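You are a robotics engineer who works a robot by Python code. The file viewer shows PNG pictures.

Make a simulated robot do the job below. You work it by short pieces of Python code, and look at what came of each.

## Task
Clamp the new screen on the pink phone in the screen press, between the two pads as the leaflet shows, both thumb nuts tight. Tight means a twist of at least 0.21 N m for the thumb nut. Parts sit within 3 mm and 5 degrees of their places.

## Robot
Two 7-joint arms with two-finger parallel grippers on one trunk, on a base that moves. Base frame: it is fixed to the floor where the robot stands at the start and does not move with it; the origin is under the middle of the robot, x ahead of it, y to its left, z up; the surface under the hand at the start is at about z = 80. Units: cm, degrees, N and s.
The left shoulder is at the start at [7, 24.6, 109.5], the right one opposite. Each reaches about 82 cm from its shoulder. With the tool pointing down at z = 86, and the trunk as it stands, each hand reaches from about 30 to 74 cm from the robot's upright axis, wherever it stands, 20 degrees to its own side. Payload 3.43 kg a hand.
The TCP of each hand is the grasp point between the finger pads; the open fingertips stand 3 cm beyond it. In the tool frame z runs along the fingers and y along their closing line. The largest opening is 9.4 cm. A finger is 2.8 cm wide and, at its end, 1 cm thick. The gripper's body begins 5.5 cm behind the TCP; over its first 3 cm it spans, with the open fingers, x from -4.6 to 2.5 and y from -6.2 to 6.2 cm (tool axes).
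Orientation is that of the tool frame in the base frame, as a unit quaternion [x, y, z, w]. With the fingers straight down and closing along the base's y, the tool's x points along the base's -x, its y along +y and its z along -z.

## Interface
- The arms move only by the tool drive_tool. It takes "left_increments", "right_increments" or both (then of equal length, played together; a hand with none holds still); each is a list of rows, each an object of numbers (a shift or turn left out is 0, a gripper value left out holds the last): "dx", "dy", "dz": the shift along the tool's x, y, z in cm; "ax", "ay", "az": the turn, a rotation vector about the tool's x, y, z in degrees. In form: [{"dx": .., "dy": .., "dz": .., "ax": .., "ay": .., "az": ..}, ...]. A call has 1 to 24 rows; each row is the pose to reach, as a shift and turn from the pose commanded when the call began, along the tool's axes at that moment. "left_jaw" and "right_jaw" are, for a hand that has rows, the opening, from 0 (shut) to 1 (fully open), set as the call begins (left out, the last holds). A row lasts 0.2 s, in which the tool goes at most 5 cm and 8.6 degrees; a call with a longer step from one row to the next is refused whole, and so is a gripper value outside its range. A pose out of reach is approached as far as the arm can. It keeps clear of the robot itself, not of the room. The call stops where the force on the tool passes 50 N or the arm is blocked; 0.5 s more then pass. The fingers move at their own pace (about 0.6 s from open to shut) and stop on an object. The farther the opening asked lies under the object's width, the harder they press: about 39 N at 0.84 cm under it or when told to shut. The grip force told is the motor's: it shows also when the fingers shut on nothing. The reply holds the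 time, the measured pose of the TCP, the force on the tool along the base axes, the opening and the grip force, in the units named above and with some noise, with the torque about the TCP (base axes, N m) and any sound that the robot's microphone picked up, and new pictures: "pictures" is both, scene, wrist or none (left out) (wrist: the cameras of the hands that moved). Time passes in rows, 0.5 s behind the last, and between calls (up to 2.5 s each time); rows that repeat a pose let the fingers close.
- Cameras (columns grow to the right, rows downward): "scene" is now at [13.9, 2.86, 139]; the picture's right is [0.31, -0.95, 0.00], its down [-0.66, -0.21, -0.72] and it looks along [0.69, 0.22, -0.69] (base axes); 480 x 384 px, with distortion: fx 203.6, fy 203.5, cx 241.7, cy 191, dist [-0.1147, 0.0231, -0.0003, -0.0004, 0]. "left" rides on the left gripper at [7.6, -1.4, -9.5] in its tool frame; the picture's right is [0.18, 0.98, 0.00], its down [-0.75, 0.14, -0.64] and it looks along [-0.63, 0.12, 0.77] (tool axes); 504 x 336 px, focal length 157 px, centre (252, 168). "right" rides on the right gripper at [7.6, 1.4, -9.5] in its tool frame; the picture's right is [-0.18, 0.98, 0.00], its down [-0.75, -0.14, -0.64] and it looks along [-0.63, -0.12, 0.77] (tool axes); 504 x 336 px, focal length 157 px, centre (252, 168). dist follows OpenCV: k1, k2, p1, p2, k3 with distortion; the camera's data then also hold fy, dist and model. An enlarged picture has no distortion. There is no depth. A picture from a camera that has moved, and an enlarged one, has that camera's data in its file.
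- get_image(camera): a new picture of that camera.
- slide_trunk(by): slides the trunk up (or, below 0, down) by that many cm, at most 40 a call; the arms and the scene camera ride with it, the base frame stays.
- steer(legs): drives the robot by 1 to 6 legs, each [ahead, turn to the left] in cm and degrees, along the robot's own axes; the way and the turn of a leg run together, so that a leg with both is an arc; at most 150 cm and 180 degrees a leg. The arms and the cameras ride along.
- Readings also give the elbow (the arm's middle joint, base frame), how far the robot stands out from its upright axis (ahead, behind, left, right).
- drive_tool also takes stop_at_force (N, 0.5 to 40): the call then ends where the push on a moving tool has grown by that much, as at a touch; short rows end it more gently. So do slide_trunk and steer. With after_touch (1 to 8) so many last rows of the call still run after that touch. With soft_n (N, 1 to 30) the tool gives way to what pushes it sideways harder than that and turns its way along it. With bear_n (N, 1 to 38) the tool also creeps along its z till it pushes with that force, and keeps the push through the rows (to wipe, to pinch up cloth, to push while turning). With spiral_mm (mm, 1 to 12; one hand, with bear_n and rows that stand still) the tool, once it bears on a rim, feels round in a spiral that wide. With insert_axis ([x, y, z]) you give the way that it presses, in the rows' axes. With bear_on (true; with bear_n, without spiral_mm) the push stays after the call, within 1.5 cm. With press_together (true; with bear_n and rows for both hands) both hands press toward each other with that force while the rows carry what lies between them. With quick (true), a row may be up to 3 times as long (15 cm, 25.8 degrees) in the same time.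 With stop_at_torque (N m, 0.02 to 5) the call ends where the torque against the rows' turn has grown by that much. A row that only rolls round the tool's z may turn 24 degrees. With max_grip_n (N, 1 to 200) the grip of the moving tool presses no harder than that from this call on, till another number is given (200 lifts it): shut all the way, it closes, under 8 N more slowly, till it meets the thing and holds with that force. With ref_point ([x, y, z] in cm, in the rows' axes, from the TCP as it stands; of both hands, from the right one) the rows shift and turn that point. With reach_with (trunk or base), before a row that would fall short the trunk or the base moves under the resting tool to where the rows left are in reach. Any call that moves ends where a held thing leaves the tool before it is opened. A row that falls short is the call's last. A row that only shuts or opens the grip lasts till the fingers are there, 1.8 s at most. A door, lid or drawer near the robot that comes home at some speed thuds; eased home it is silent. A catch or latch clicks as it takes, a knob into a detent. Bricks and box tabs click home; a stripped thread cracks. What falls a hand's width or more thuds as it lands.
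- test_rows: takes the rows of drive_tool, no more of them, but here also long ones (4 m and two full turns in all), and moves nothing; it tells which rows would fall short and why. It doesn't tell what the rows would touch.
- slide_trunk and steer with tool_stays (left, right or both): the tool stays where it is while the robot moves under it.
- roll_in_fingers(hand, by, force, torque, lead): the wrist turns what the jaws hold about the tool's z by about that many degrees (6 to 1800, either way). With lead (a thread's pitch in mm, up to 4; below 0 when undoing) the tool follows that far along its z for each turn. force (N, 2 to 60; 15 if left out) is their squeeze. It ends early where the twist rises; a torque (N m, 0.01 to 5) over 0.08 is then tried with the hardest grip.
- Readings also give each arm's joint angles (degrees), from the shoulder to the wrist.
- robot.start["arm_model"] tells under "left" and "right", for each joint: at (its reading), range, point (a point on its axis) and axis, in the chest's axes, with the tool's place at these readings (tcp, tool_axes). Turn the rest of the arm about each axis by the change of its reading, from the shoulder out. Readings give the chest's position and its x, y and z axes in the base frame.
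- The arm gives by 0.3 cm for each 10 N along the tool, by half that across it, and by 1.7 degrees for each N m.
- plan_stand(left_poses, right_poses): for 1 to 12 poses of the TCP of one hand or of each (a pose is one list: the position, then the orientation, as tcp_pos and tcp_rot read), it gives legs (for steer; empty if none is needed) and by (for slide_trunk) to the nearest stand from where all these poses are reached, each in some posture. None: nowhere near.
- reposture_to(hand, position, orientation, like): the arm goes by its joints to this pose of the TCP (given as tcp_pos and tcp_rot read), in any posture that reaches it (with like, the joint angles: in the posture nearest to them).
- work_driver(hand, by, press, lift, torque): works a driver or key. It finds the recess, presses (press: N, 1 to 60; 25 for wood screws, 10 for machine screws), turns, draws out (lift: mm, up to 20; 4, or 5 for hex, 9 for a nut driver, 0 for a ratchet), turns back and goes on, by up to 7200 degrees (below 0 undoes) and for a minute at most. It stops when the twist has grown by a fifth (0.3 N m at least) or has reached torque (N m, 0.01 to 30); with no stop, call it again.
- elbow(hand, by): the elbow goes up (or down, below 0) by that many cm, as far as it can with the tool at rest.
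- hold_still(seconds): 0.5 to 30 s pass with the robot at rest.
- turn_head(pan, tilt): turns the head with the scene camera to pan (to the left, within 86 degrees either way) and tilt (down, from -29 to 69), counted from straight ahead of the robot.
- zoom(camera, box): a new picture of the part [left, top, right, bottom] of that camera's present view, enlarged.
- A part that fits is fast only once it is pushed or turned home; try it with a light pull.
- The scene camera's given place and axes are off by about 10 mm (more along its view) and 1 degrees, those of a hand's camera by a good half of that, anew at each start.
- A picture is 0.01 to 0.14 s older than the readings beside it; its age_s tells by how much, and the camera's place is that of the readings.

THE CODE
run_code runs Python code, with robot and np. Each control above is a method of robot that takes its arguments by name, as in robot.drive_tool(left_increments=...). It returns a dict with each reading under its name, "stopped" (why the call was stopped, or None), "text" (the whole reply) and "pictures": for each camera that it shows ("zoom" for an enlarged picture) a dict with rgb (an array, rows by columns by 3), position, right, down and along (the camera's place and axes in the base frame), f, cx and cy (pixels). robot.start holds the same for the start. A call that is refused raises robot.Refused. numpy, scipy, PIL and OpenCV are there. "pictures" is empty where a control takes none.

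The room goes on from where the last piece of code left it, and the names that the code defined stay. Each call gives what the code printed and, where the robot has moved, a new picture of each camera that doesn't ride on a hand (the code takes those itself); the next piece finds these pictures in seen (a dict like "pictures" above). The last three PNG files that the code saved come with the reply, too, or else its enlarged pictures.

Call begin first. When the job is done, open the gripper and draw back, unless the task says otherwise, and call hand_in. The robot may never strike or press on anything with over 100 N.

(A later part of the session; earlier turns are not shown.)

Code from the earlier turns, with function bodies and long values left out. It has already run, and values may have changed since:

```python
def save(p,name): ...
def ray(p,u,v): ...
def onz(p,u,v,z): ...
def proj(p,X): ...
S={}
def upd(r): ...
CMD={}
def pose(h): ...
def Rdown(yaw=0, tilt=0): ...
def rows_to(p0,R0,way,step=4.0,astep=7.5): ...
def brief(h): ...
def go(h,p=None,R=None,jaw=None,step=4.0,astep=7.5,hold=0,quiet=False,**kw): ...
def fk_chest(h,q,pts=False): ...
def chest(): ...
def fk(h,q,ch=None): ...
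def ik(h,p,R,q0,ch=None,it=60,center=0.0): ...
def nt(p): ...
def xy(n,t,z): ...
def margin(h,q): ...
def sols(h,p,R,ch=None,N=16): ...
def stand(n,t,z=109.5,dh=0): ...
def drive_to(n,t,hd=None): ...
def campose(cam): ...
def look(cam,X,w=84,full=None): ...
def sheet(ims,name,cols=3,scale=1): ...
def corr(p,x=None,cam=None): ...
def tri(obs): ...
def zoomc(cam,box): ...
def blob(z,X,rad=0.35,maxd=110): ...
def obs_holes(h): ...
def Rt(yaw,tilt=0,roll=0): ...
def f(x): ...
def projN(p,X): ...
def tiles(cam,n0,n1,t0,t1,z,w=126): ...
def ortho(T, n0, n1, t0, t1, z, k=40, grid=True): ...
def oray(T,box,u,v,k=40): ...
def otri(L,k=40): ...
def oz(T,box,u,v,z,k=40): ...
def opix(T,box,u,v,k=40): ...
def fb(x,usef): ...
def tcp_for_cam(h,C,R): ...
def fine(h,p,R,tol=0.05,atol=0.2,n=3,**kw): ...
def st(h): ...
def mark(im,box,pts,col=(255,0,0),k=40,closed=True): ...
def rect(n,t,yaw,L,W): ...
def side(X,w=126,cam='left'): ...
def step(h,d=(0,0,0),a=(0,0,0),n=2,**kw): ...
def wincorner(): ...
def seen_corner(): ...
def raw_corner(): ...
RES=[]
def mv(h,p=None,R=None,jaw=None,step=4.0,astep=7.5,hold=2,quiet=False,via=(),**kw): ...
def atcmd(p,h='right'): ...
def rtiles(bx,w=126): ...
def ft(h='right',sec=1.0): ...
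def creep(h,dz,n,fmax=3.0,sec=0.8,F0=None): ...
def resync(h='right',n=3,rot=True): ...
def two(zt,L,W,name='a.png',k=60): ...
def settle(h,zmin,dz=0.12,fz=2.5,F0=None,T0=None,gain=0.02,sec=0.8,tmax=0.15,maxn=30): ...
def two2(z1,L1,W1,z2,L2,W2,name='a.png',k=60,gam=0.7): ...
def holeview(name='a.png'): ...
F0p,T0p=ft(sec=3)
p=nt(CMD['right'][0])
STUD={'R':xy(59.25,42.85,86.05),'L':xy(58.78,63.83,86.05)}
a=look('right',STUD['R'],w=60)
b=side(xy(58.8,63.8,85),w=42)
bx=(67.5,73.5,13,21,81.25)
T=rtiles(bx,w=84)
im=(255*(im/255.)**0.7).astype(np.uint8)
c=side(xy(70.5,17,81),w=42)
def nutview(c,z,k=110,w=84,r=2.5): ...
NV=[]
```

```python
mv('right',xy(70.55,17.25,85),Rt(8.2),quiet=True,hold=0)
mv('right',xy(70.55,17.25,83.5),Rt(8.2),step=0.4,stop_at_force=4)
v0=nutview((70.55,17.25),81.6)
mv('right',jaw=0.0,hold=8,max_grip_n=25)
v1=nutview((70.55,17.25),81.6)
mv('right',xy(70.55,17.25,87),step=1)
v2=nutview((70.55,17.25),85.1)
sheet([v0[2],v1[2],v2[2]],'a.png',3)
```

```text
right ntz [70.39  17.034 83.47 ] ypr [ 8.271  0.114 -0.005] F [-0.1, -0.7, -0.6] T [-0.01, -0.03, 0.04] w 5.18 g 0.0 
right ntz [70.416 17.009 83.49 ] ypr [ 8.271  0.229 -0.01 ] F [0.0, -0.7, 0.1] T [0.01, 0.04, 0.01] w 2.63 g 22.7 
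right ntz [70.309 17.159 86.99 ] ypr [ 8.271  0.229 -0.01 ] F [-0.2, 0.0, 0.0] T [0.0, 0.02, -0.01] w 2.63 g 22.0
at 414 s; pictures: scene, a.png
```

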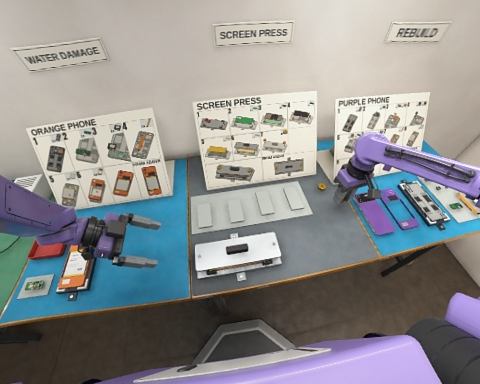

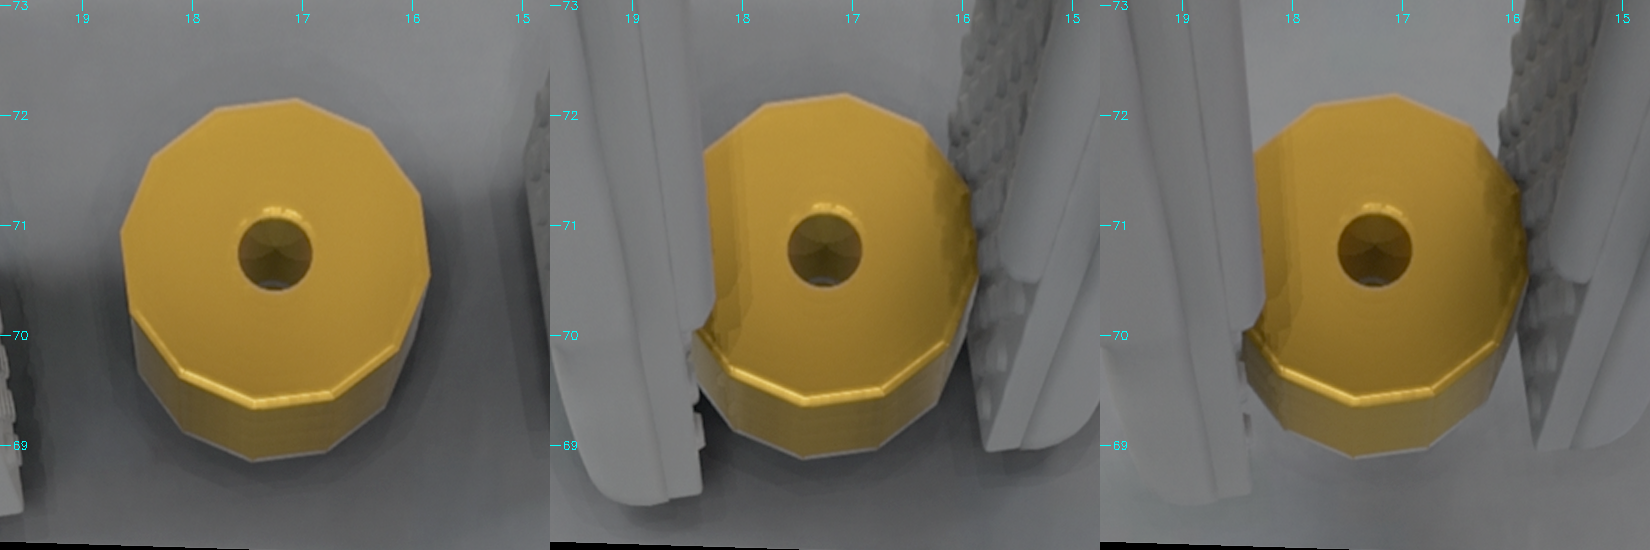

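```python
mv('right',xy(68,20,93),step=3,quiet=True,hold=0)
RES.clear()
mv('right',xy(58.78,63.83,93.5),Rt(0),step=3)
mv('right',xy(58.78,63.83,92.5),step=1); print(RES); resync(n=2)
SV=[];SD=[]
for yw in (0,90):
    mv('right',xy(58.78,63.83,92.3),Rt(yw),hold=3); SV.append(nutview((58.78,63.83),86.05)); SD.append(side(xy(58.8,63.8,87.5),w=70))
sheet([v[2] for v in SV],'a.png',2); sheet(SD,'b.png',2,1.5)
```

```text
right ntz [58.692 63.623 93.22 ] ypr [-0.125 -0.254 -0.201] F [0.6, -0.2, 0.1] T [0.0, 0.0, -0.01] w 2.63 g 22.2 
right ntz [58.751 63.678 92.24 ] ypr [ 0.102 -0.254 -0.202] F [0.0, -0.6, 0.1] T [0.03, -0.01, 0.02] w 2.63 g 22.3 
[('right', array([-0.088, -0.207, -0.28 ]), array([-0.254, -0.201, -0.126])), ('right', array([-0.029, -0.152, -0.26 ]), array([-0.254, -0.201,  0.102]))]
resync [-0.058 -0.179 -0.27 ] [-0.254 -0.201 -0.012]
right ntz [58.789 63.954 92.17 ] ypr [-0.126  0.114 -0.013] F [0.3, -0.9, -0.5] T [-0.01, 0.01, 0.03] w 2.63 g 22.5 
right ntz [58.736 63.962 92.46 ] ypr [89.804  0.341  0.123] F [0.3, 0.2, 0.0] T [0.01, 0.02, -0.04] w 2.63 g 22.1
at 424 s; pictures: scene, a.png, b.png
```

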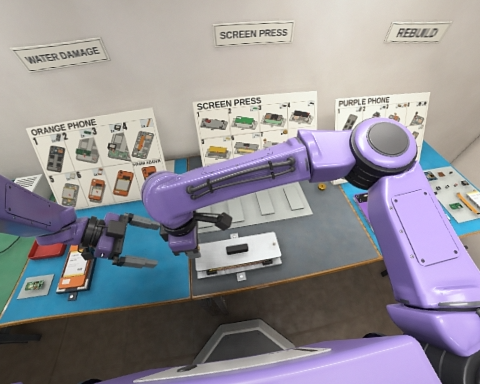

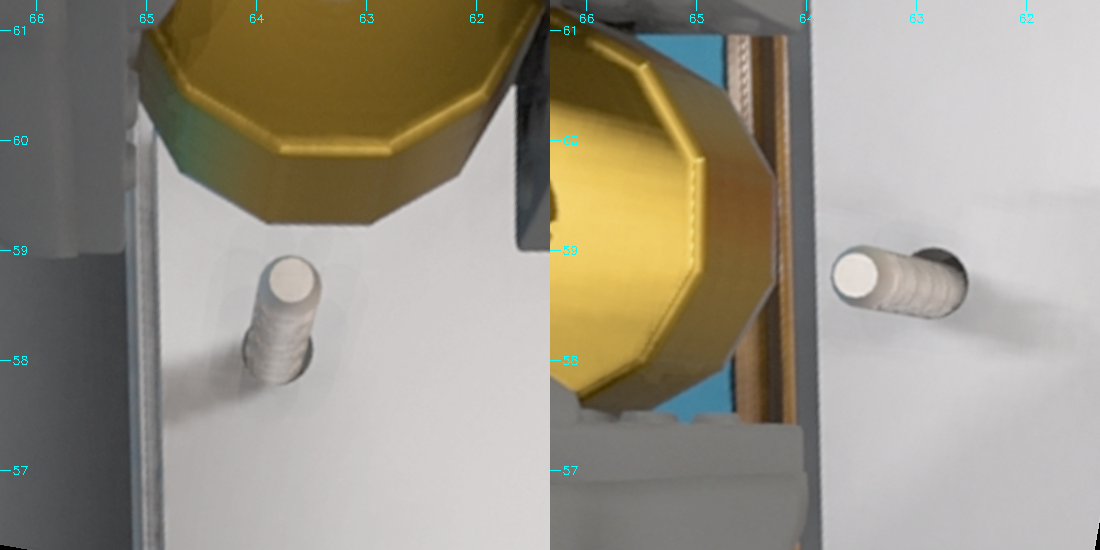

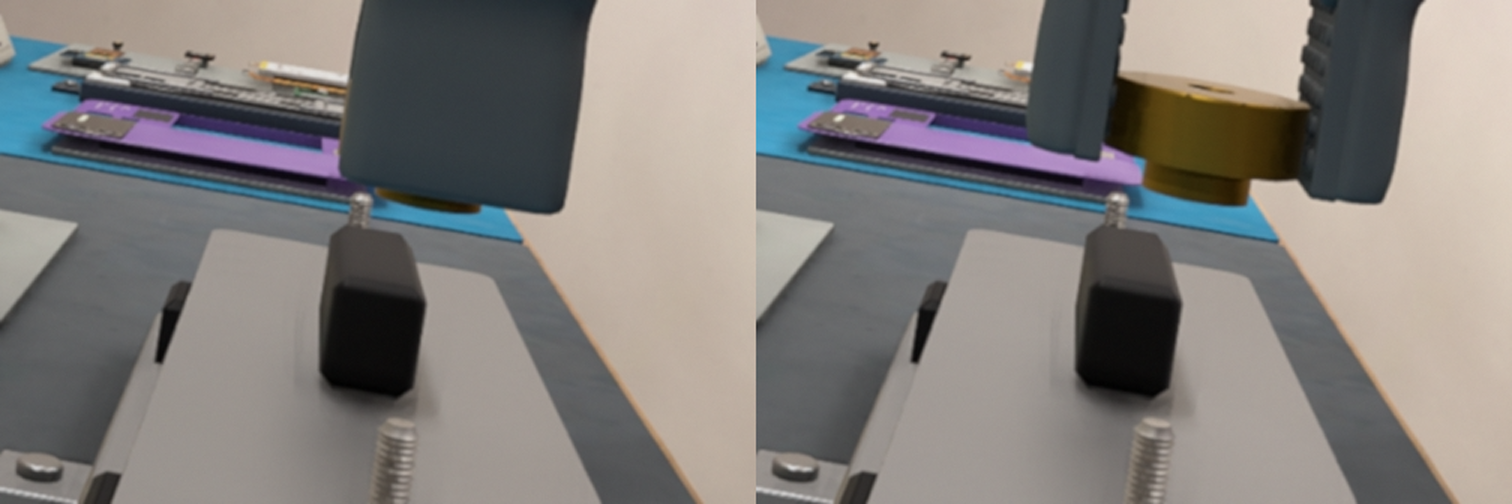

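```python
def side2(X,w=42):
    z=look('left',X,w=w); return z,z['rgb'][::-1,::-1].copy()
def sp(z,u,v,t,scale=1.0):
    H,W=z['rgb'].shape[:2]; o,d=ray(z,W-u/scale,H-v/scale); o=nt(o);d=nt(d); return o+d*(t-o[1])/d[1]
SL=np.array([58.82,63.65])
mv('right',xy(SL[0],SL[1]-0.1,91.3),Rt(90),step=0.5); vv=nutview(SL,84.0)
mv('right',xy(SL[0],SL[1]-0.1,90.0),Rt(90),step=0.5)
z1,a=side2(xy(58.8,63.8,86.3)); sheet([a],'a.png',1,2); save(vv[2],'b.png')
```

```text
right ntz [58.823 63.634 91.34 ] ypr [89.714  0.251  0.052] F [-0.4, -0.5, -1.2] T [0.01, -0.01, 0.01] w 2.63 g 22.3 
right ntz [58.772 63.457 90.   ] ypr [89.714  0.251  0.052] F [0.5, 0.3, -0.5] T [-0.01, -0.01, -0.02] w 2.63 g 22.6
at 426 s; pictures: scene, a.png, b.png
```

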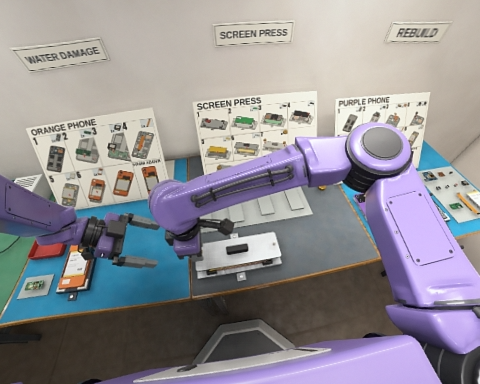

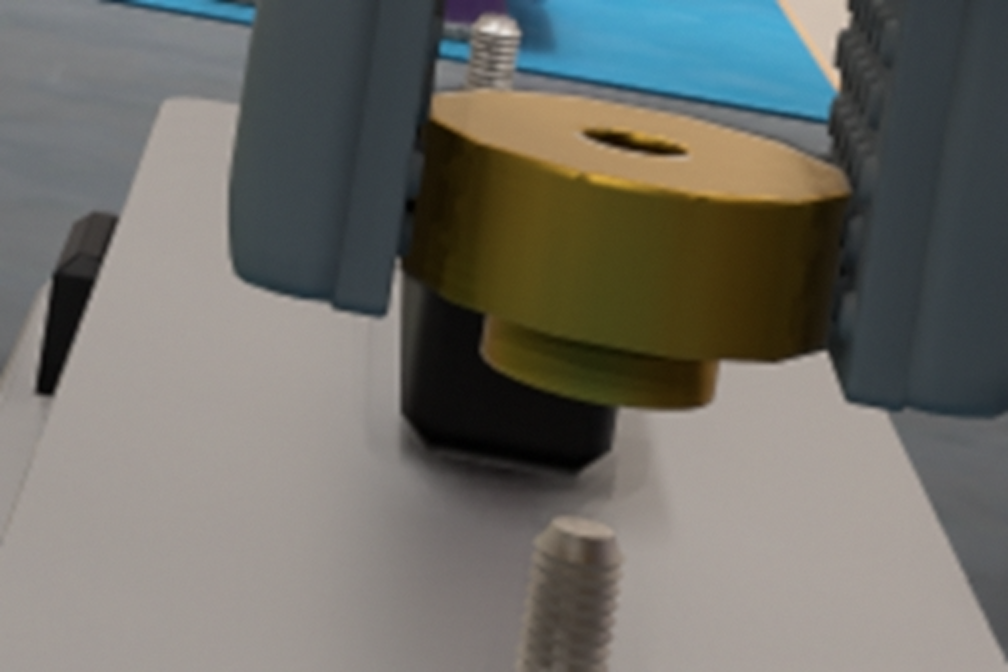

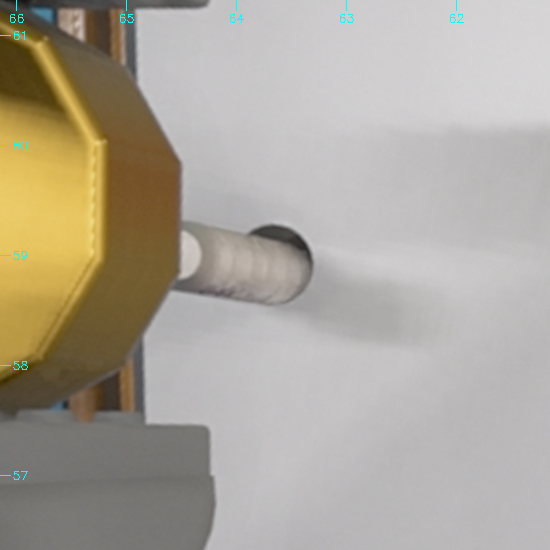

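```python
mv('right',xy(SL[0]-0.01,63.53,89.25),Rt(90),step=0.25)
F0n,T0n=ft(sec=3); print(F0n,T0n)
settle('right',88.0,dz=0.08,fz=3,F0=F0n,T0=T0n,tmax=0.3)
z1,a=side2(xy(58.8,63.8,86.3)); sheet([a],'a.png',1,2)
```

```text
right ntz [58.878 63.708 89.34 ] ypr [89.714  0.341  0.123] F [0.1, 0.4, -1.0] T [0.03, -0.02, 0.02] w 2.63 g 22.2 
[-0.23  -0.773 -0.1  ] [0.019 0.005 0.   ]
cmd [58.81 63.53 89.17] read z 89.28 F [ 0.3 -0.2 -0.2] T [-0.01  0.01  0.01]
cmd [58.81 63.53 89.09] read z 89.08 F [ 0.8  0.6 -0.5] T [-0.04  0.03 -0.02]
cmd [58.81 63.53 89.01] read z 88.98 F [-0.7  1.3  0.5] T [ 0.    0.   -0.02]
cmd [58.81 63.56 88.93] read z 88.97 F [ 0.3  1.1 -0.2] T [-0.1 -0.   0. ]
cmd [58.81 63.58 88.85] read z 88.81 F [-0.5 -0.5 -0.3] T [-0.07 -0.01 -0.01]
cmd [58.81 63.58 88.77] read z 88.79 F [-0.4 -0.5 -0.8] T [0. 0. 0.]
cmd [58.81 63.58 88.69] read z 88.66 F [-0.3  0.1 -0.4] T [-0.03 -0.02  0.  ]
cmd [58.81 63.58 88.61] read z 88.64 F [-0.3  0.1 -0.2] T [-0.02  0.01  0.  ]
cmd [58.81 63.58 88.53] read z 88.62 F [-0.1  1.6 -0.2] T [-0.03  0.02  0.02]
cmd [58.81 63.61 88.51] read z 88.62 F [-0.8  1.3  0.3] T [-0.05  0.02 -0.03]
cmd [58.81 63.64 88.43] read z 88.61 F [-1.6 -2.  -0.6] T [-0.1   0.05 -0.01]
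cmd [58.78 63.6  88.4 ] read z 88.53 F [0.7 0.6 0.7] T [-0.03 -0.03 -0.01]
cmd [58.78 63.6  88.32] read z 88.40 F [ 0.7  0.5 -0.8] T [-0.   -0.03  0.06]
cmd [58.78 63.6  88.24] read z 88.23 F [ 0.9  1.5 -0.7] T [-0.02 -0.    0.  ]
cmd [58.78 63.63 88.22] read z 88.24 F [ 1.1  0.7 -0.5] T [ 0.   -0.01  0.01]
cmd [58.8  63.63 88.14] read z 88.12 F [-0.5  0.8 -0.7] T [-0.    0.01  0.  ]
cmd [58.8  63.63 88.06] read z 88.08 F [ 0.5  0.9 -0.2] T [-0.01  0.01  0.  ]
zmin
at 452 s; pictures: scene, a.png
```

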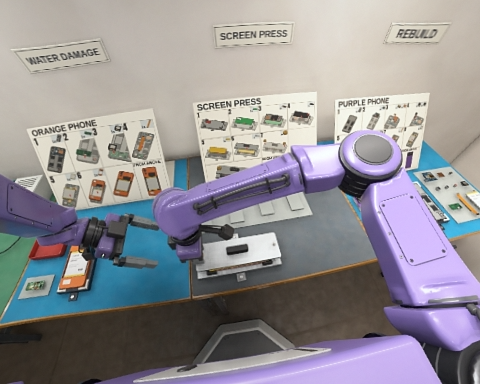

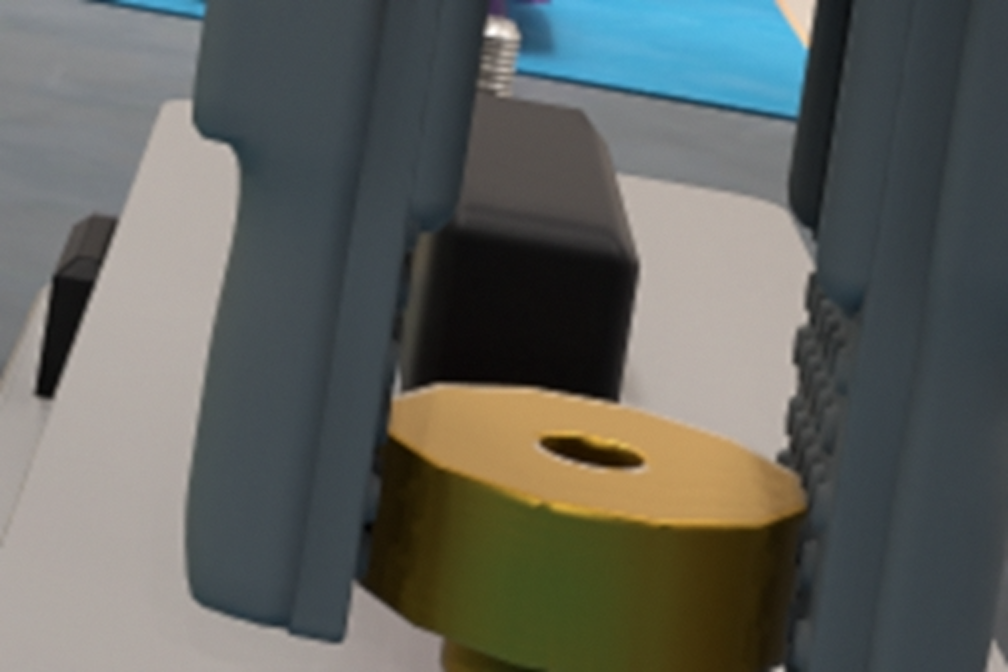

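```python
settle('right',87.1,dz=0.07,fz=2.5,F0=np.array([-0.1,-0.1,-0.5]),T0=np.zeros(3),tmax=0.3)
z1,a=side2(xy(58.8,63.8,85.0)); sheet([a],'a.png',1,2)
```

```text
cmd [58.8  63.63 87.99] read z 88.05 F [-0.5 -0.3  0.6] T [-0.    0.01 -0.01]
cmd [58.8  63.63 87.92] read z 87.93 F [ 0.6 -0.6  0.4] T [ 0.   -0.02  0.01]
cmd [58.8  63.63 87.85] read z 87.84 F [-1.  -1.  -0.3] T [-0.01 -0.01 -0.01]
cmd [58.8  63.63 87.78] read z 87.72 F [0.1 0.8 0.5] T [-0.02 -0.   -0.02]
cmd [58.8  63.63 87.71] read z 87.73 F [0.1 0.5 0.2] T [-0.    0.02 -0.03]
cmd [58.8  63.63 87.64] read z 87.61 F [-0.5  2.5 -2.4] T [ 0.04 -0.01 -0.06]
cmd [58.8  63.68 87.62] read z 87.61 F [-1.7 -0.3 -2.9] T [0.04 0.04 0.02]
cmd [58.77 63.68 87.6 ] read z 87.61 F [ 2.6 -0.6  1.3] T [0.03 0.05 0.01]
cmd [58.82 63.68 87.58] read z 87.61 F [ 0.5 -0.5  1.2] T [-0.    0.01  0.01]
cmd [58.82 63.68 87.51] read z 87.61 F [ 0.7 -0.3  3.1] T [-0.02  0.05  0.  ]
at 464 s; pictures: scene, a.png
```

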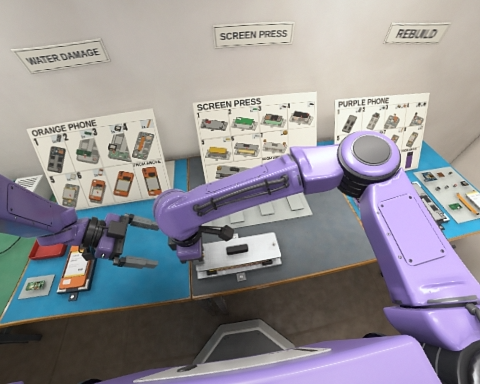

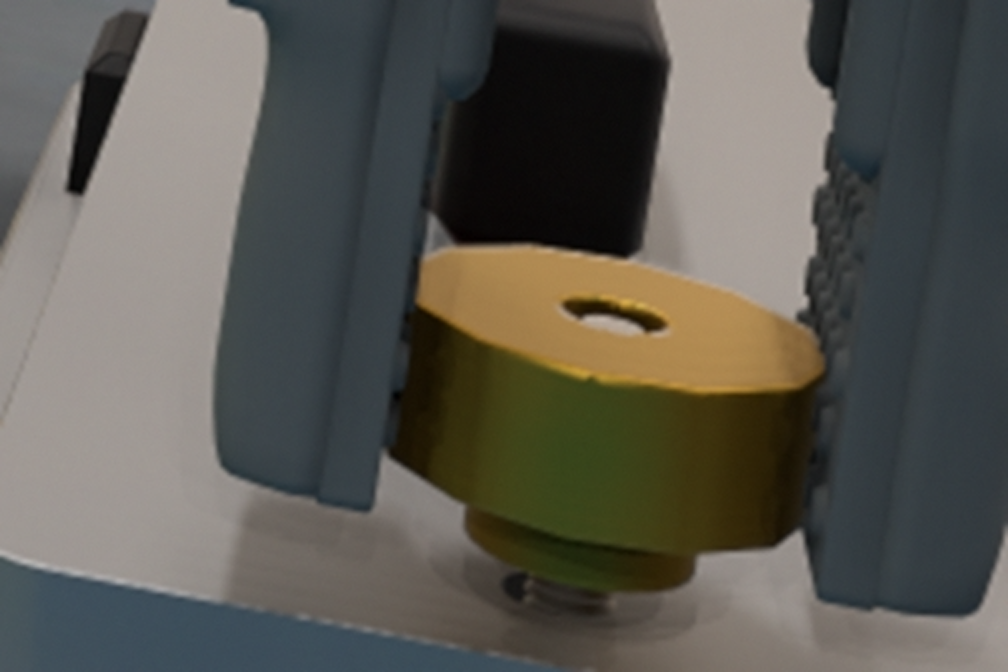

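```python
mv('right',jaw=0.42,hold=3)
def holecenter(view,k=110):
    T,bx,im=view; f=im.astype(np.float32); m=(f[...,0]-f[...,2]>35)|(f.mean(2)>235)
    return m
p=nt(CMD['right'][0]); zN=p[2]-1.85
NV=[]
for yw in (90,0):
    mv('right',xy(58.82,63.78,87.62),Rt(yw),hold=3); NV.append(nutview((58.82,63.78),85.7))
sheet([v[2] for v in NV],'a.png',2,1.3)
```

```text
right ntz [58.755 63.792 87.58 ] ypr [89.714  0.341  0.123] F [0.1, -0.7, 0.2] T [-0.02, -0.03, 0.0] w 3.96 g 0.0 
right ntz [58.927 63.894 87.66 ] ypr [89.714  0.341  0.123] F [0.0, -0.6, 0.7] T [0.01, -0.02, 0.0] w 3.96 g 0.1 
right ntz [58.912 63.87  87.62 ] ypr [-0.126  0.241  0.087] F [-1.2, -0.4, 0.0] T [0.0, 0.0, -0.05] w 3.96 g 0.1
at 469 s; pictures: scene, a.png
```

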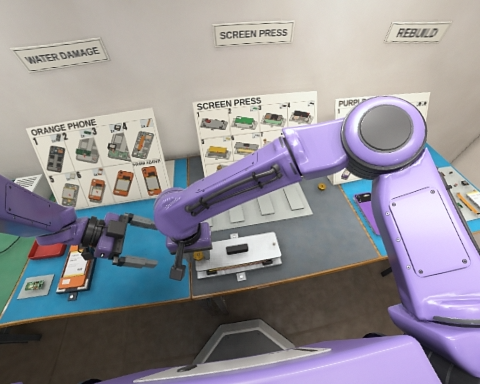

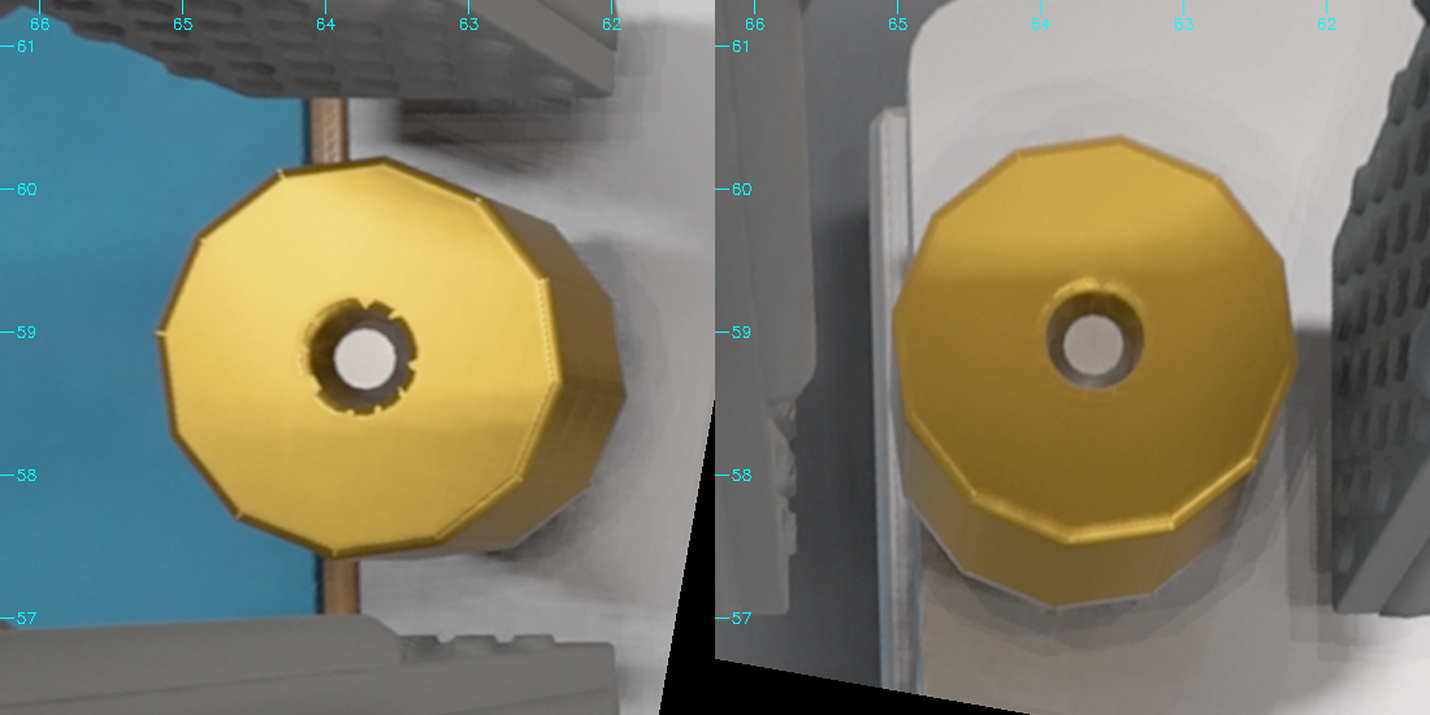

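```python
mv('right',xy(58.82,63.64,87.62),Rt(98),hold=3)
z0_,a0=side2(xy(58.8,63.8,85.0))
r=upd(robot.roll_in_fingers(hand='right',by=360,force=15,lead=1.0)); print(r['text']); st('right')
z1,a=side2(xy(58.8,63.8,85.0)); sheet([a0,a],'a.png',2,1.5)
```

```text
right ntz [58.736 63.654 87.67 ] ypr [97.77  -0.231  0.254] F [0.5, -0.2, 0.2] T [0.02, 0.0, 0.01] w 3.96 g 0.0 
clock: 500.5
left_tcp_pos: [76.97, 59.71, 91.69]
left_tcp_rot: [0.711, 0.563, -0.333, 0.261]
left_force: [-0.6, 0.6, -0.3]
left_mean force: [-0.1, -0.12, -0.01]
left_wrist_torque: [-0.01, -0.03, 0.0]
left_gripper_width: 9.4
left_finger_force: 0.1
left_joint angles: [148.6, -1.1, -18.8, 126.4, 88.6, -80.5, -134.8]
left_elbow: [64.01, 68.18, 132.79]
right_tcp_pos: [71.78, 48.64, 87.6]
right_tcp_rot: [-0.671, 0.741, -0.002, -0.002]
right_force: [-0.2, 0.2, -0.7]
right_mean force: [-0.12, 0.12, -0.02]
right_wrist_torque: [-0.02, 0.0, -0.01]
right_gripper_width: 4.17
right_finger_force: 0.1
right_joint angles: [113.9, 0.9, 66.0, 101.5, -47.6, -75.7, 13.3]
right_elbow: [62.24, 19.63, 120.52]
trunk travel left (down, up): [-67.5, 16.5]
robot x, y, heading: [34.89, 49.73, -13.9]
stands out: [45.0, 27.2, 40.1, 31.1]
chest position: [34.46, 49.83, 109.69]
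chest axes: [[0.97, -0.2433, 0.0], [0.2433, 0.97, -0.0002], [0.0001, 0.0002, 1.0]]
head pan, tilt: [-8.0, 50.0]
fingers rolled: 360.0
strokes: 4
right ntz [58.777 63.746 87.6  ] ypr [97.524  0.324 -0.016] F [-0.2, 0.2, -0.7] T [-0.02, 0.0, -0.01] w 4.17 g 0.1
at 501 s; pictures: scene, a.png
```

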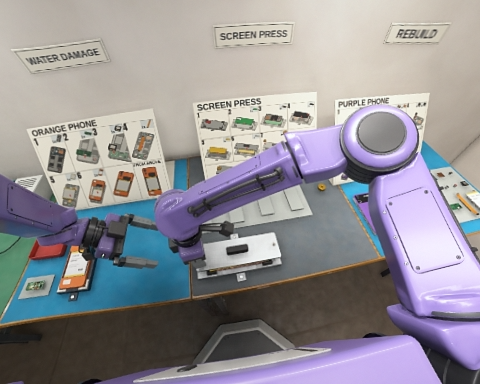

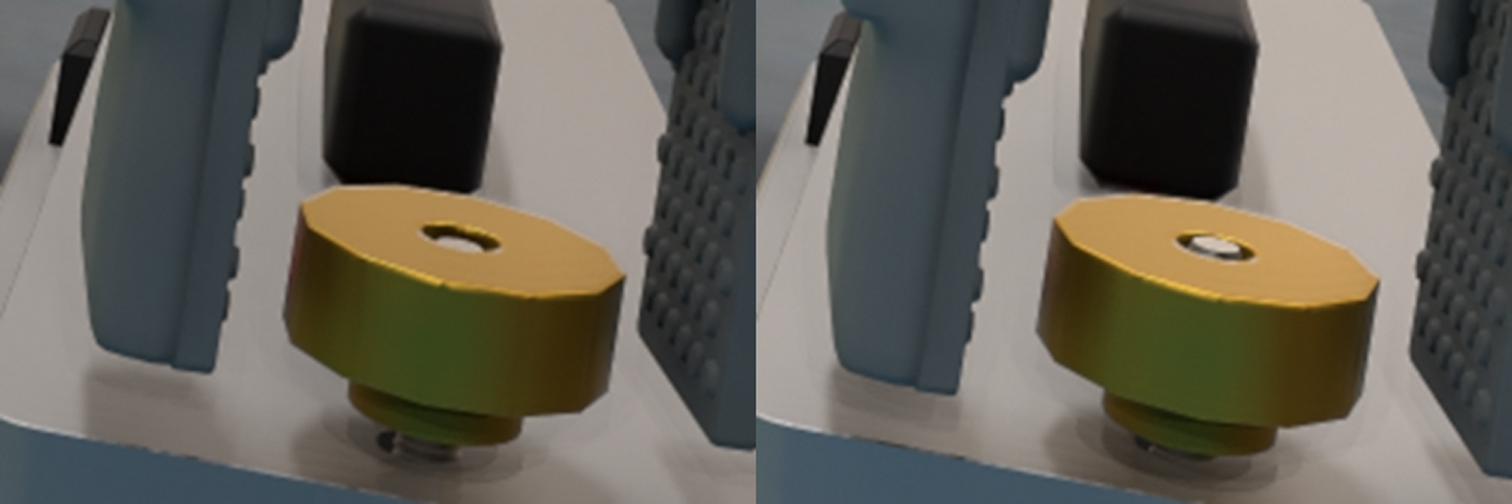

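```python
def tail(r): print([l for l in r['text'].split('\n') if not l.startswith(('left_','right_','chest','trunk','robot x','stands','head'))])
r=upd(robot.roll_in_fingers(hand='right',by=630,force=12,lead=1.0,torque=0.05)); tail(r); st('right')
z1,a1=side2(xy(58.8,63.8,85.0)); sheet([a,a1],'a.png',2,1.5)
```

```text
['clock: 554.6', 'fingers rolled: 630.0', 'strokes: 7']
right ntz [58.745 63.749 87.31 ] ypr [ 5.176 -0.114  0.008] F [-0.5, -0.3, 0.2] T [0.0, 0.0, -0.01] w 3.95 g 0.0
at 555 s; pictures: scene, a.png
```

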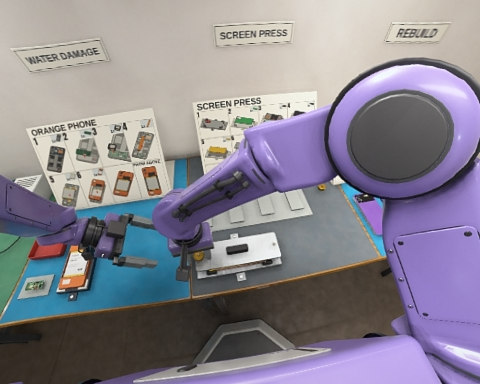

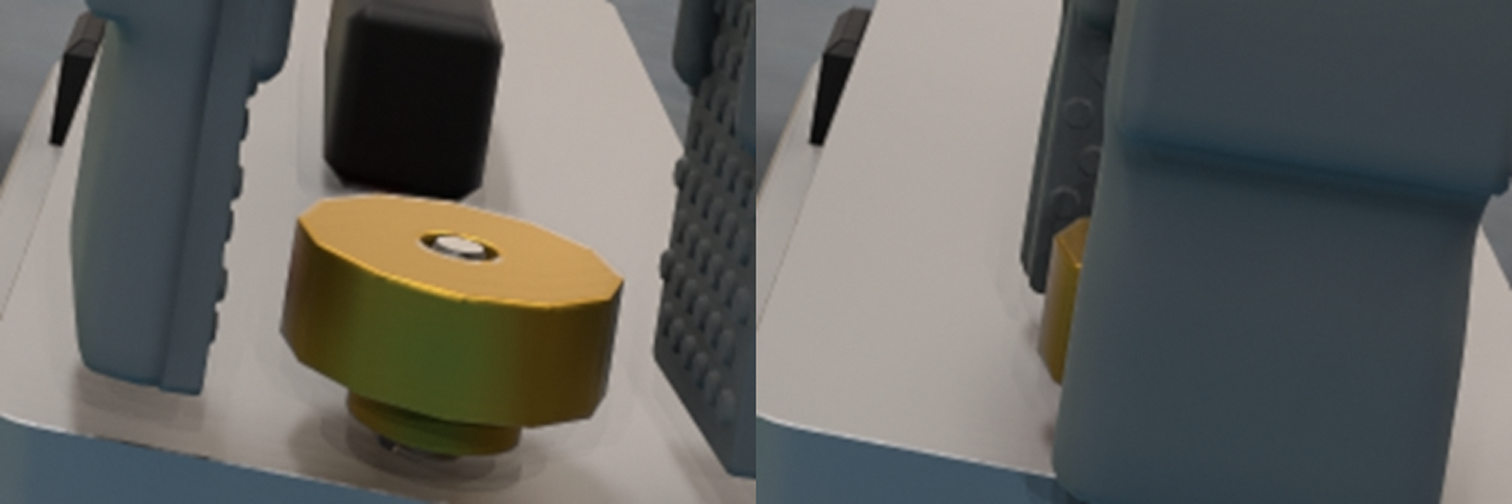

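```python
CMD['right']=pose('right'); print(S['right_joint angles'],nt(np.array(S['right_elbow'])))
p=nt(CMD['right'][0]); mv('right',xy(p[0],p[1],93),step=1.5,jaw=0.55)
z1,a2=side2(xy(58.8,63.8,85.0)); sheet([a,a2],'a.png',2,1.5)
```

```text
[139.3, -15.3, 48.0, 102.1, -17.5, -50.4, 77.0] [ 48.387  40.777 128.97 ]
right ntz [58.712 63.669 93.11 ] ypr [ 5.176 -0.106  0.122] F [0.7, -0.1, 0.0] T [-0.03, 0.01, 0.02] w 5.15 g 0.0
at 556 s; pictures: scene, a.png
```

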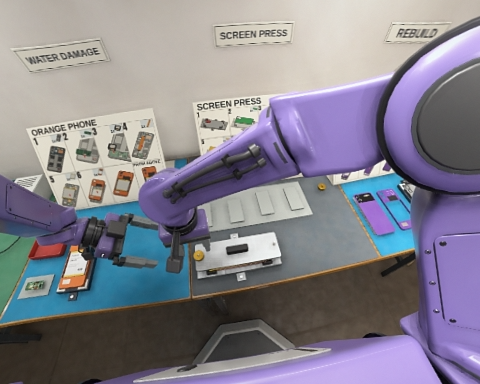

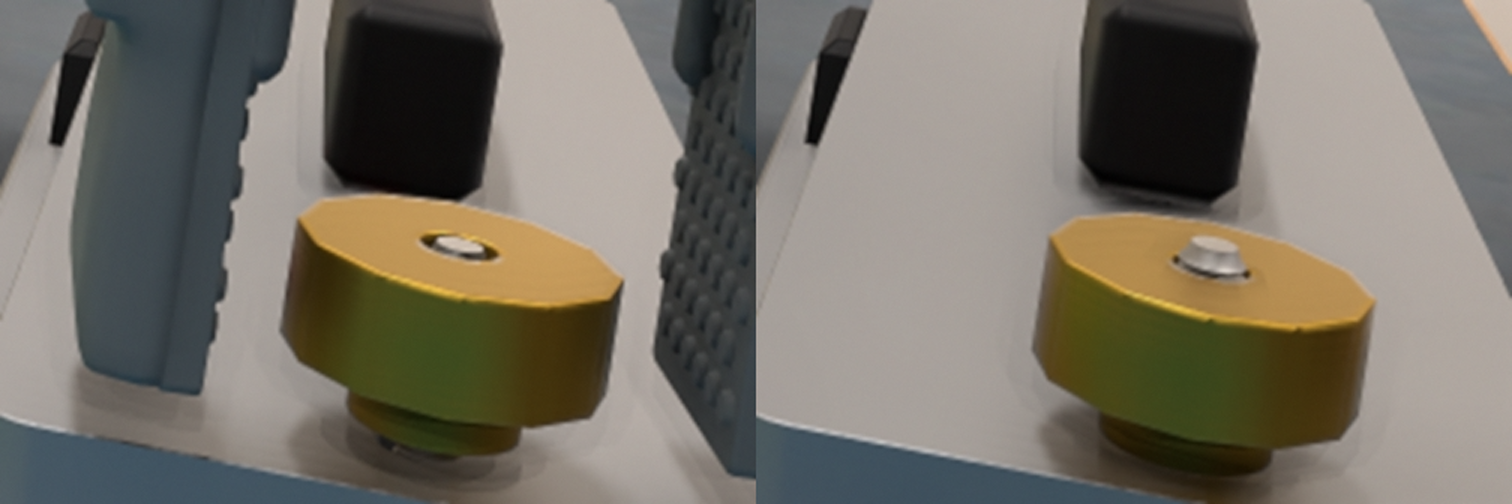

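```python
r=upd(robot.elbow(hand='right',by=-8)); tail(r); print(S['right_joint angles'],nt(np.array(S['right_elbow'])))
RES.clear()
mv('right',xy(70,25,95),Rt(0),quiet=True)
mv('right',xy(79.5,18.3,90),Rt(0),quiet=True)
mv('right',xy(79.8,18.3,88),Rt(0),quiet=True); print(RES); resync(n=2)
mv('right',xy(80,18.3,86.5),Rt(0))
v=nutview((80.3,18.3),81.6,r=3,w=100); 
sheet([v[2],campose('right')['rgb']],'a.png',2)
```

```text
['clock: 557.3']
[120.0, 3.3, 70.2, 102.0, -39.2, -81.1, 105.2] [ 54.676  32.617 122.9  ]
[('right', array([-0.109,  0.072, -0.18 ]), array([ 0.368,  0.188, -0.012])), ('right', array([-0.047, -0.055,  0.1  ]), array([ 0.381,  0.302, -0.012])), ('right', array([ 0.079, -0.119, -0.04 ]), array([ 0.267,  0.315, -0.012]))]
resync [ 0.016 -0.087  0.03 ] [ 0.324  0.309 -0.012]
right ntz [79.958 18.281 86.39 ] ypr [-0.012 -0.153 -0.328] F [-0.1, 0.2, 0.3] T [0.01, 0.02, 0.0] w 5.15 g 0.1
at 563 s; pictures: scene, a.png
```

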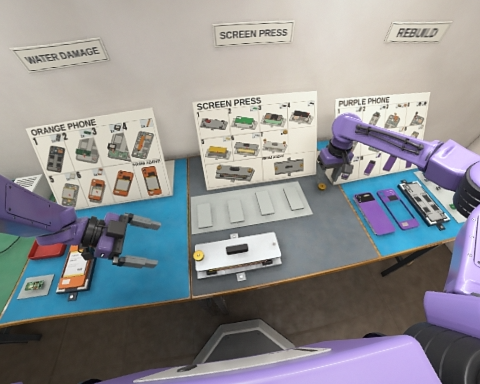

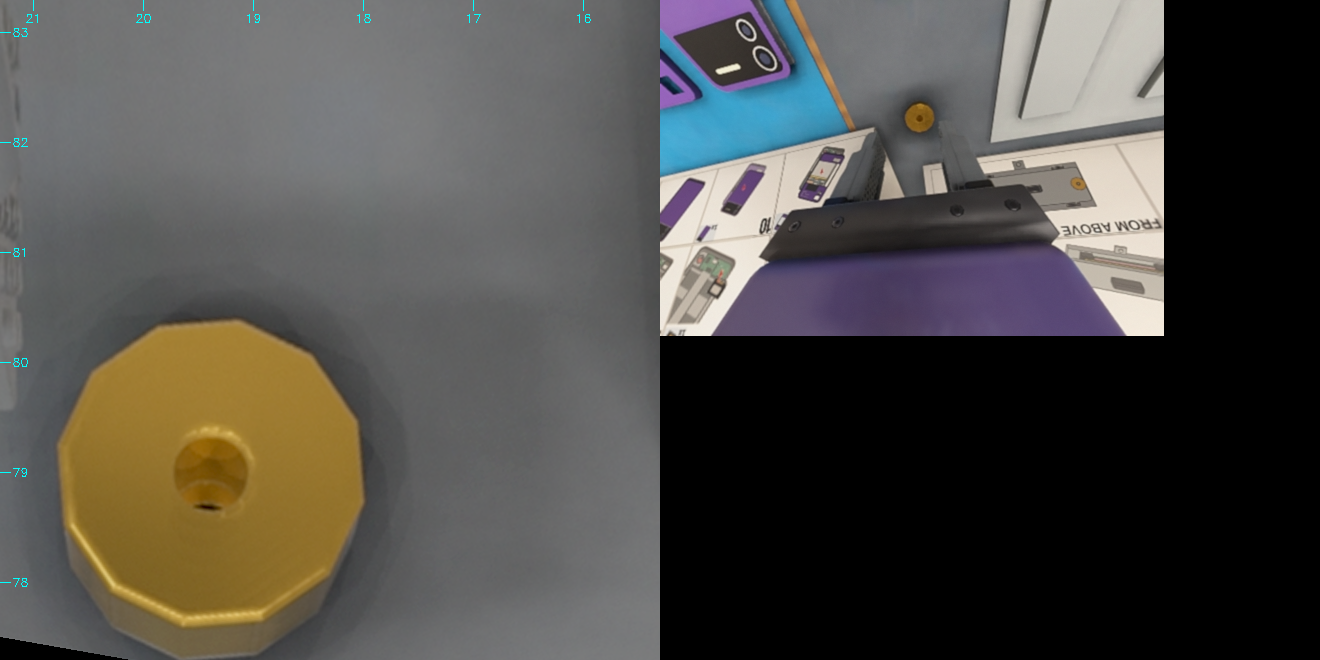

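```python
NB=np.array([78.88,19.39])
mv('right',xy(*NB,85.5),Rt(4.3),step=0.7,quiet=True)
mv('right',xy(*NB,83.55),Rt(4.3),step=0.4,stop_at_force=4)
v0=nutview(NB,81.6); save(v0[2],'a.png')
```

```text
right ntz [78.798 19.242 83.5  ] ypr [ 4.14  -0.15  -0.448] F [0.2, 0.4, 0.8] T [0.01, -0.02, 0.02] w 5.15 g 0.0
at 566 s; pictures: scene, a.png
```

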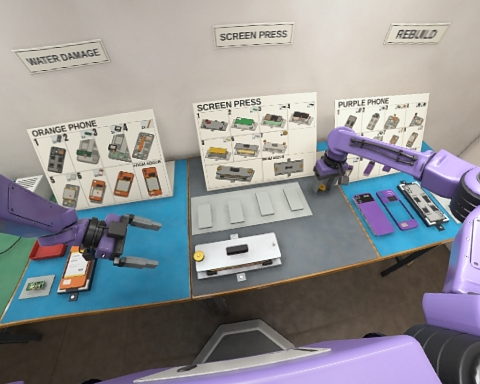

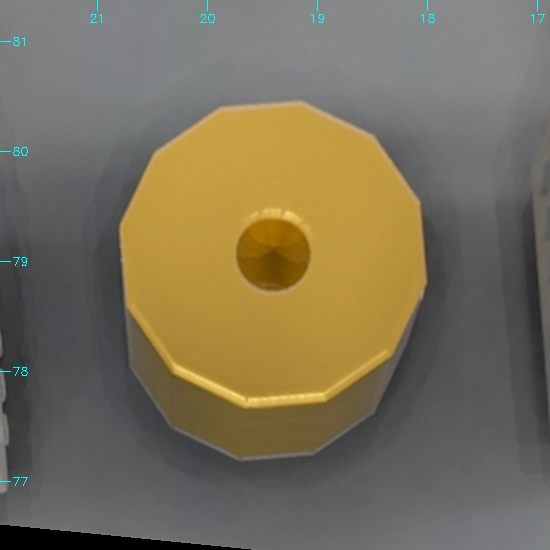

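```python
NB=NB+[0.09,0.01]
mv('right',xy(*NB,83.55),step=0.4,quiet=True)
mv('right',jaw=0.0,hold=8,max_grip_n=25)
mv('right',xy(*NB,86),step=1)
v1=nutview(NB,81.6+86-83.55)
mv('right',xy(74,22,93),step=3,quiet=True,hold=0)
RES.clear(); SR=np.array([59.25,42.8])
mv('right',xy(*SR,93.5),Rt(0),step=3)
mv('right',xy(*SR,92.5),step=1); print(RES); resync(n=2)
SV=[];SD=[]
for yw in (0,90):
    mv('right',xy(*SR,92.0),Rt(yw),hold=3); SV.append(nutview(SR,85.65)); SD.append(side(xy(*SR,87.2),w=42))
sheet([v1[2]]+[v[2] for v in SV],'a.png',3); sheet(SD,'b.png',2,1.5)
```

```text
right ntz [78.807 19.378 83.56 ] ypr [ 3.911 -0.133 -0.219] F [0.2, 0.5, 0.4] T [-0.01, 0.01, 0.01] w 2.63 g 22.9 
right ntz [78.919 19.383 85.92 ] ypr [ 3.911 -0.133 -0.219] F [0.5, -0.6, -0.6] T [-0.01, -0.01, 0.0] w 2.63 g 23.1 
right ntz [59.335 42.882 93.32 ] ypr [-0.24  -0.04  -0.341] F [0.9, -0.6, 0.6] T [0.0, -0.02, -0.05] w 2.63 g 22.9 
right ntz [59.294 43.058 92.35 ] ypr [-0.126 -0.04  -0.342] F [-0.2, -0.4, -0.6] T [0.0, 0.01, -0.02] w 2.63 g 22.8 
[('right', array([ 0.085,  0.082, -0.18 ]), array([-0.342,  0.04 , -0.24 ])), ('right', array([ 0.044,  0.258, -0.15 ]), array([-0.342,  0.04 , -0.126]))]
resync [ 0.065  0.17  -0.165] [-0.342  0.04  -0.183]
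right ntz [59.192 42.705 91.8  ] ypr [-0.126 -0.101  0.127] F [0.2, 0.3, -0.1] T [0.0, 0.0, 0.01] w 2.63 g 22.7 
right ntz [59.035 42.586 91.89 ] ypr [89.965 -0.198 -0.303] F [0.5, -0.2, -1.3] T [-0.01, -0.01, 0.01] w 2.63 g 22.8
at 579 s; pictures: scene, a.png, b.png
```

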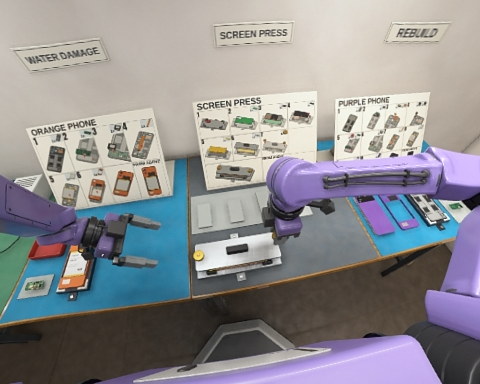

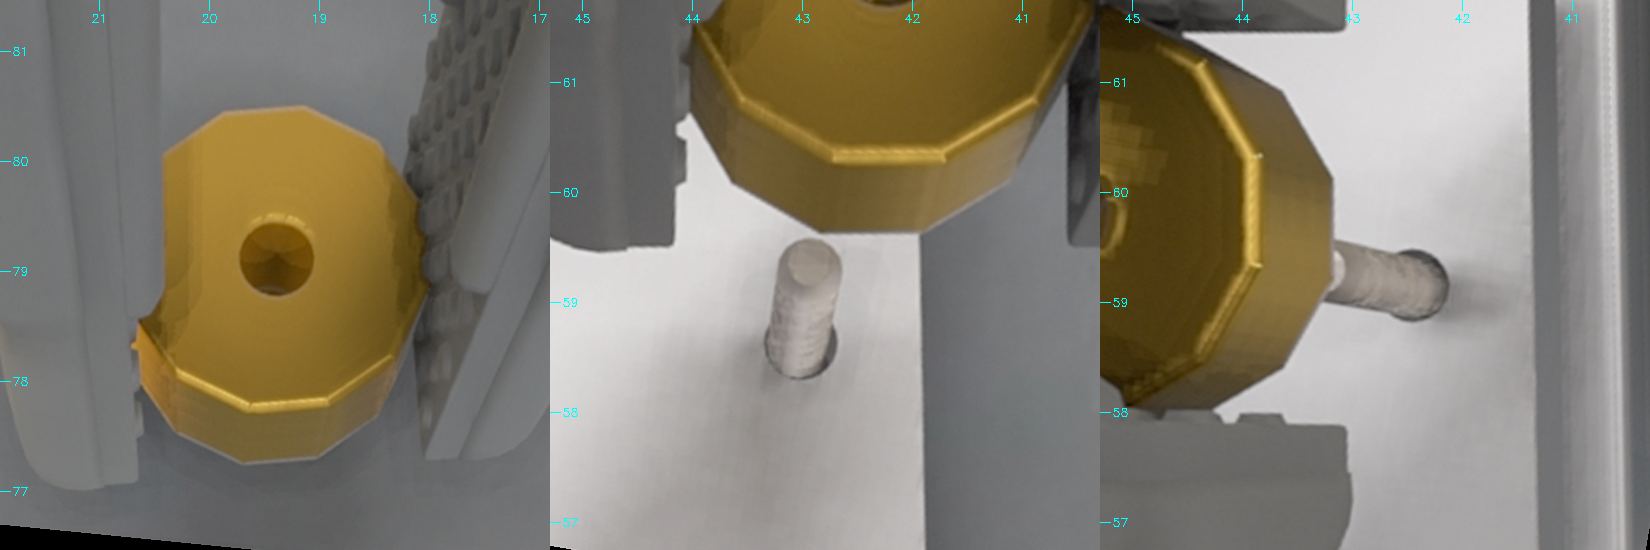

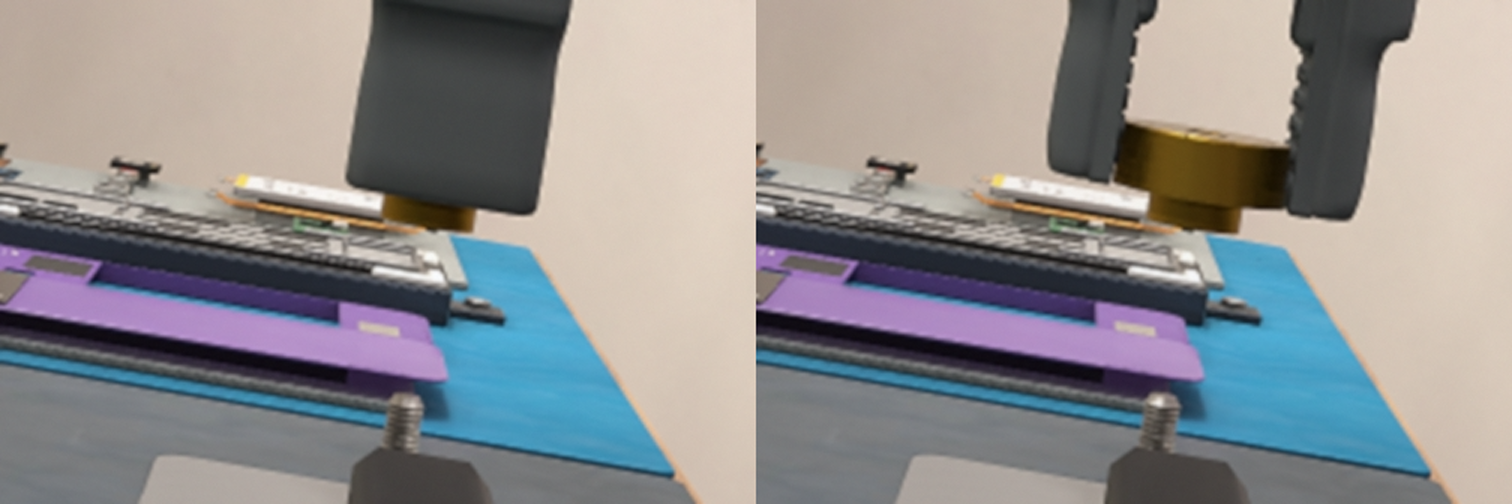

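```python
SR=np.array([59.35,43.07])
mv('right',xy(*SR,92.6),Rt(90),step=0.5); va=nutview(SR,85.65)
mv('right',xy(*SR,91.3),Rt(90),step=0.5); vv=nutview(SR,84.0)
mv('right',xy(*SR,89.7),Rt(90),step=0.5)
z1,a=side2(xy(*SR,86.3),w=30); sheet([a],'a.png',1,2); sheet([va[2],vv[2]],'b.png',2)
```

```text
right ntz [59.29  42.902 92.57 ] ypr [89.876 -0.199 -0.303] F [-0.2, 0.0, -0.5] T [-0.02, 0.02, 0.0] w 2.63 g 22.9 
right ntz [59.164 42.914 91.16 ] ypr [89.965 -0.198 -0.303] F [1.0, 0.8, -1.2] T [-0.01, -0.03, 0.01] w 2.63 g 22.8 
right ntz [59.405 42.806 89.59 ] ypr [89.965 -0.198 -0.303] F [-0.5, 0.7, -1.2] T [-0.07, 0.0, 0.0] w 2.63 g 23.1
at 583 s; pictures: scene, a.png, b.png
```

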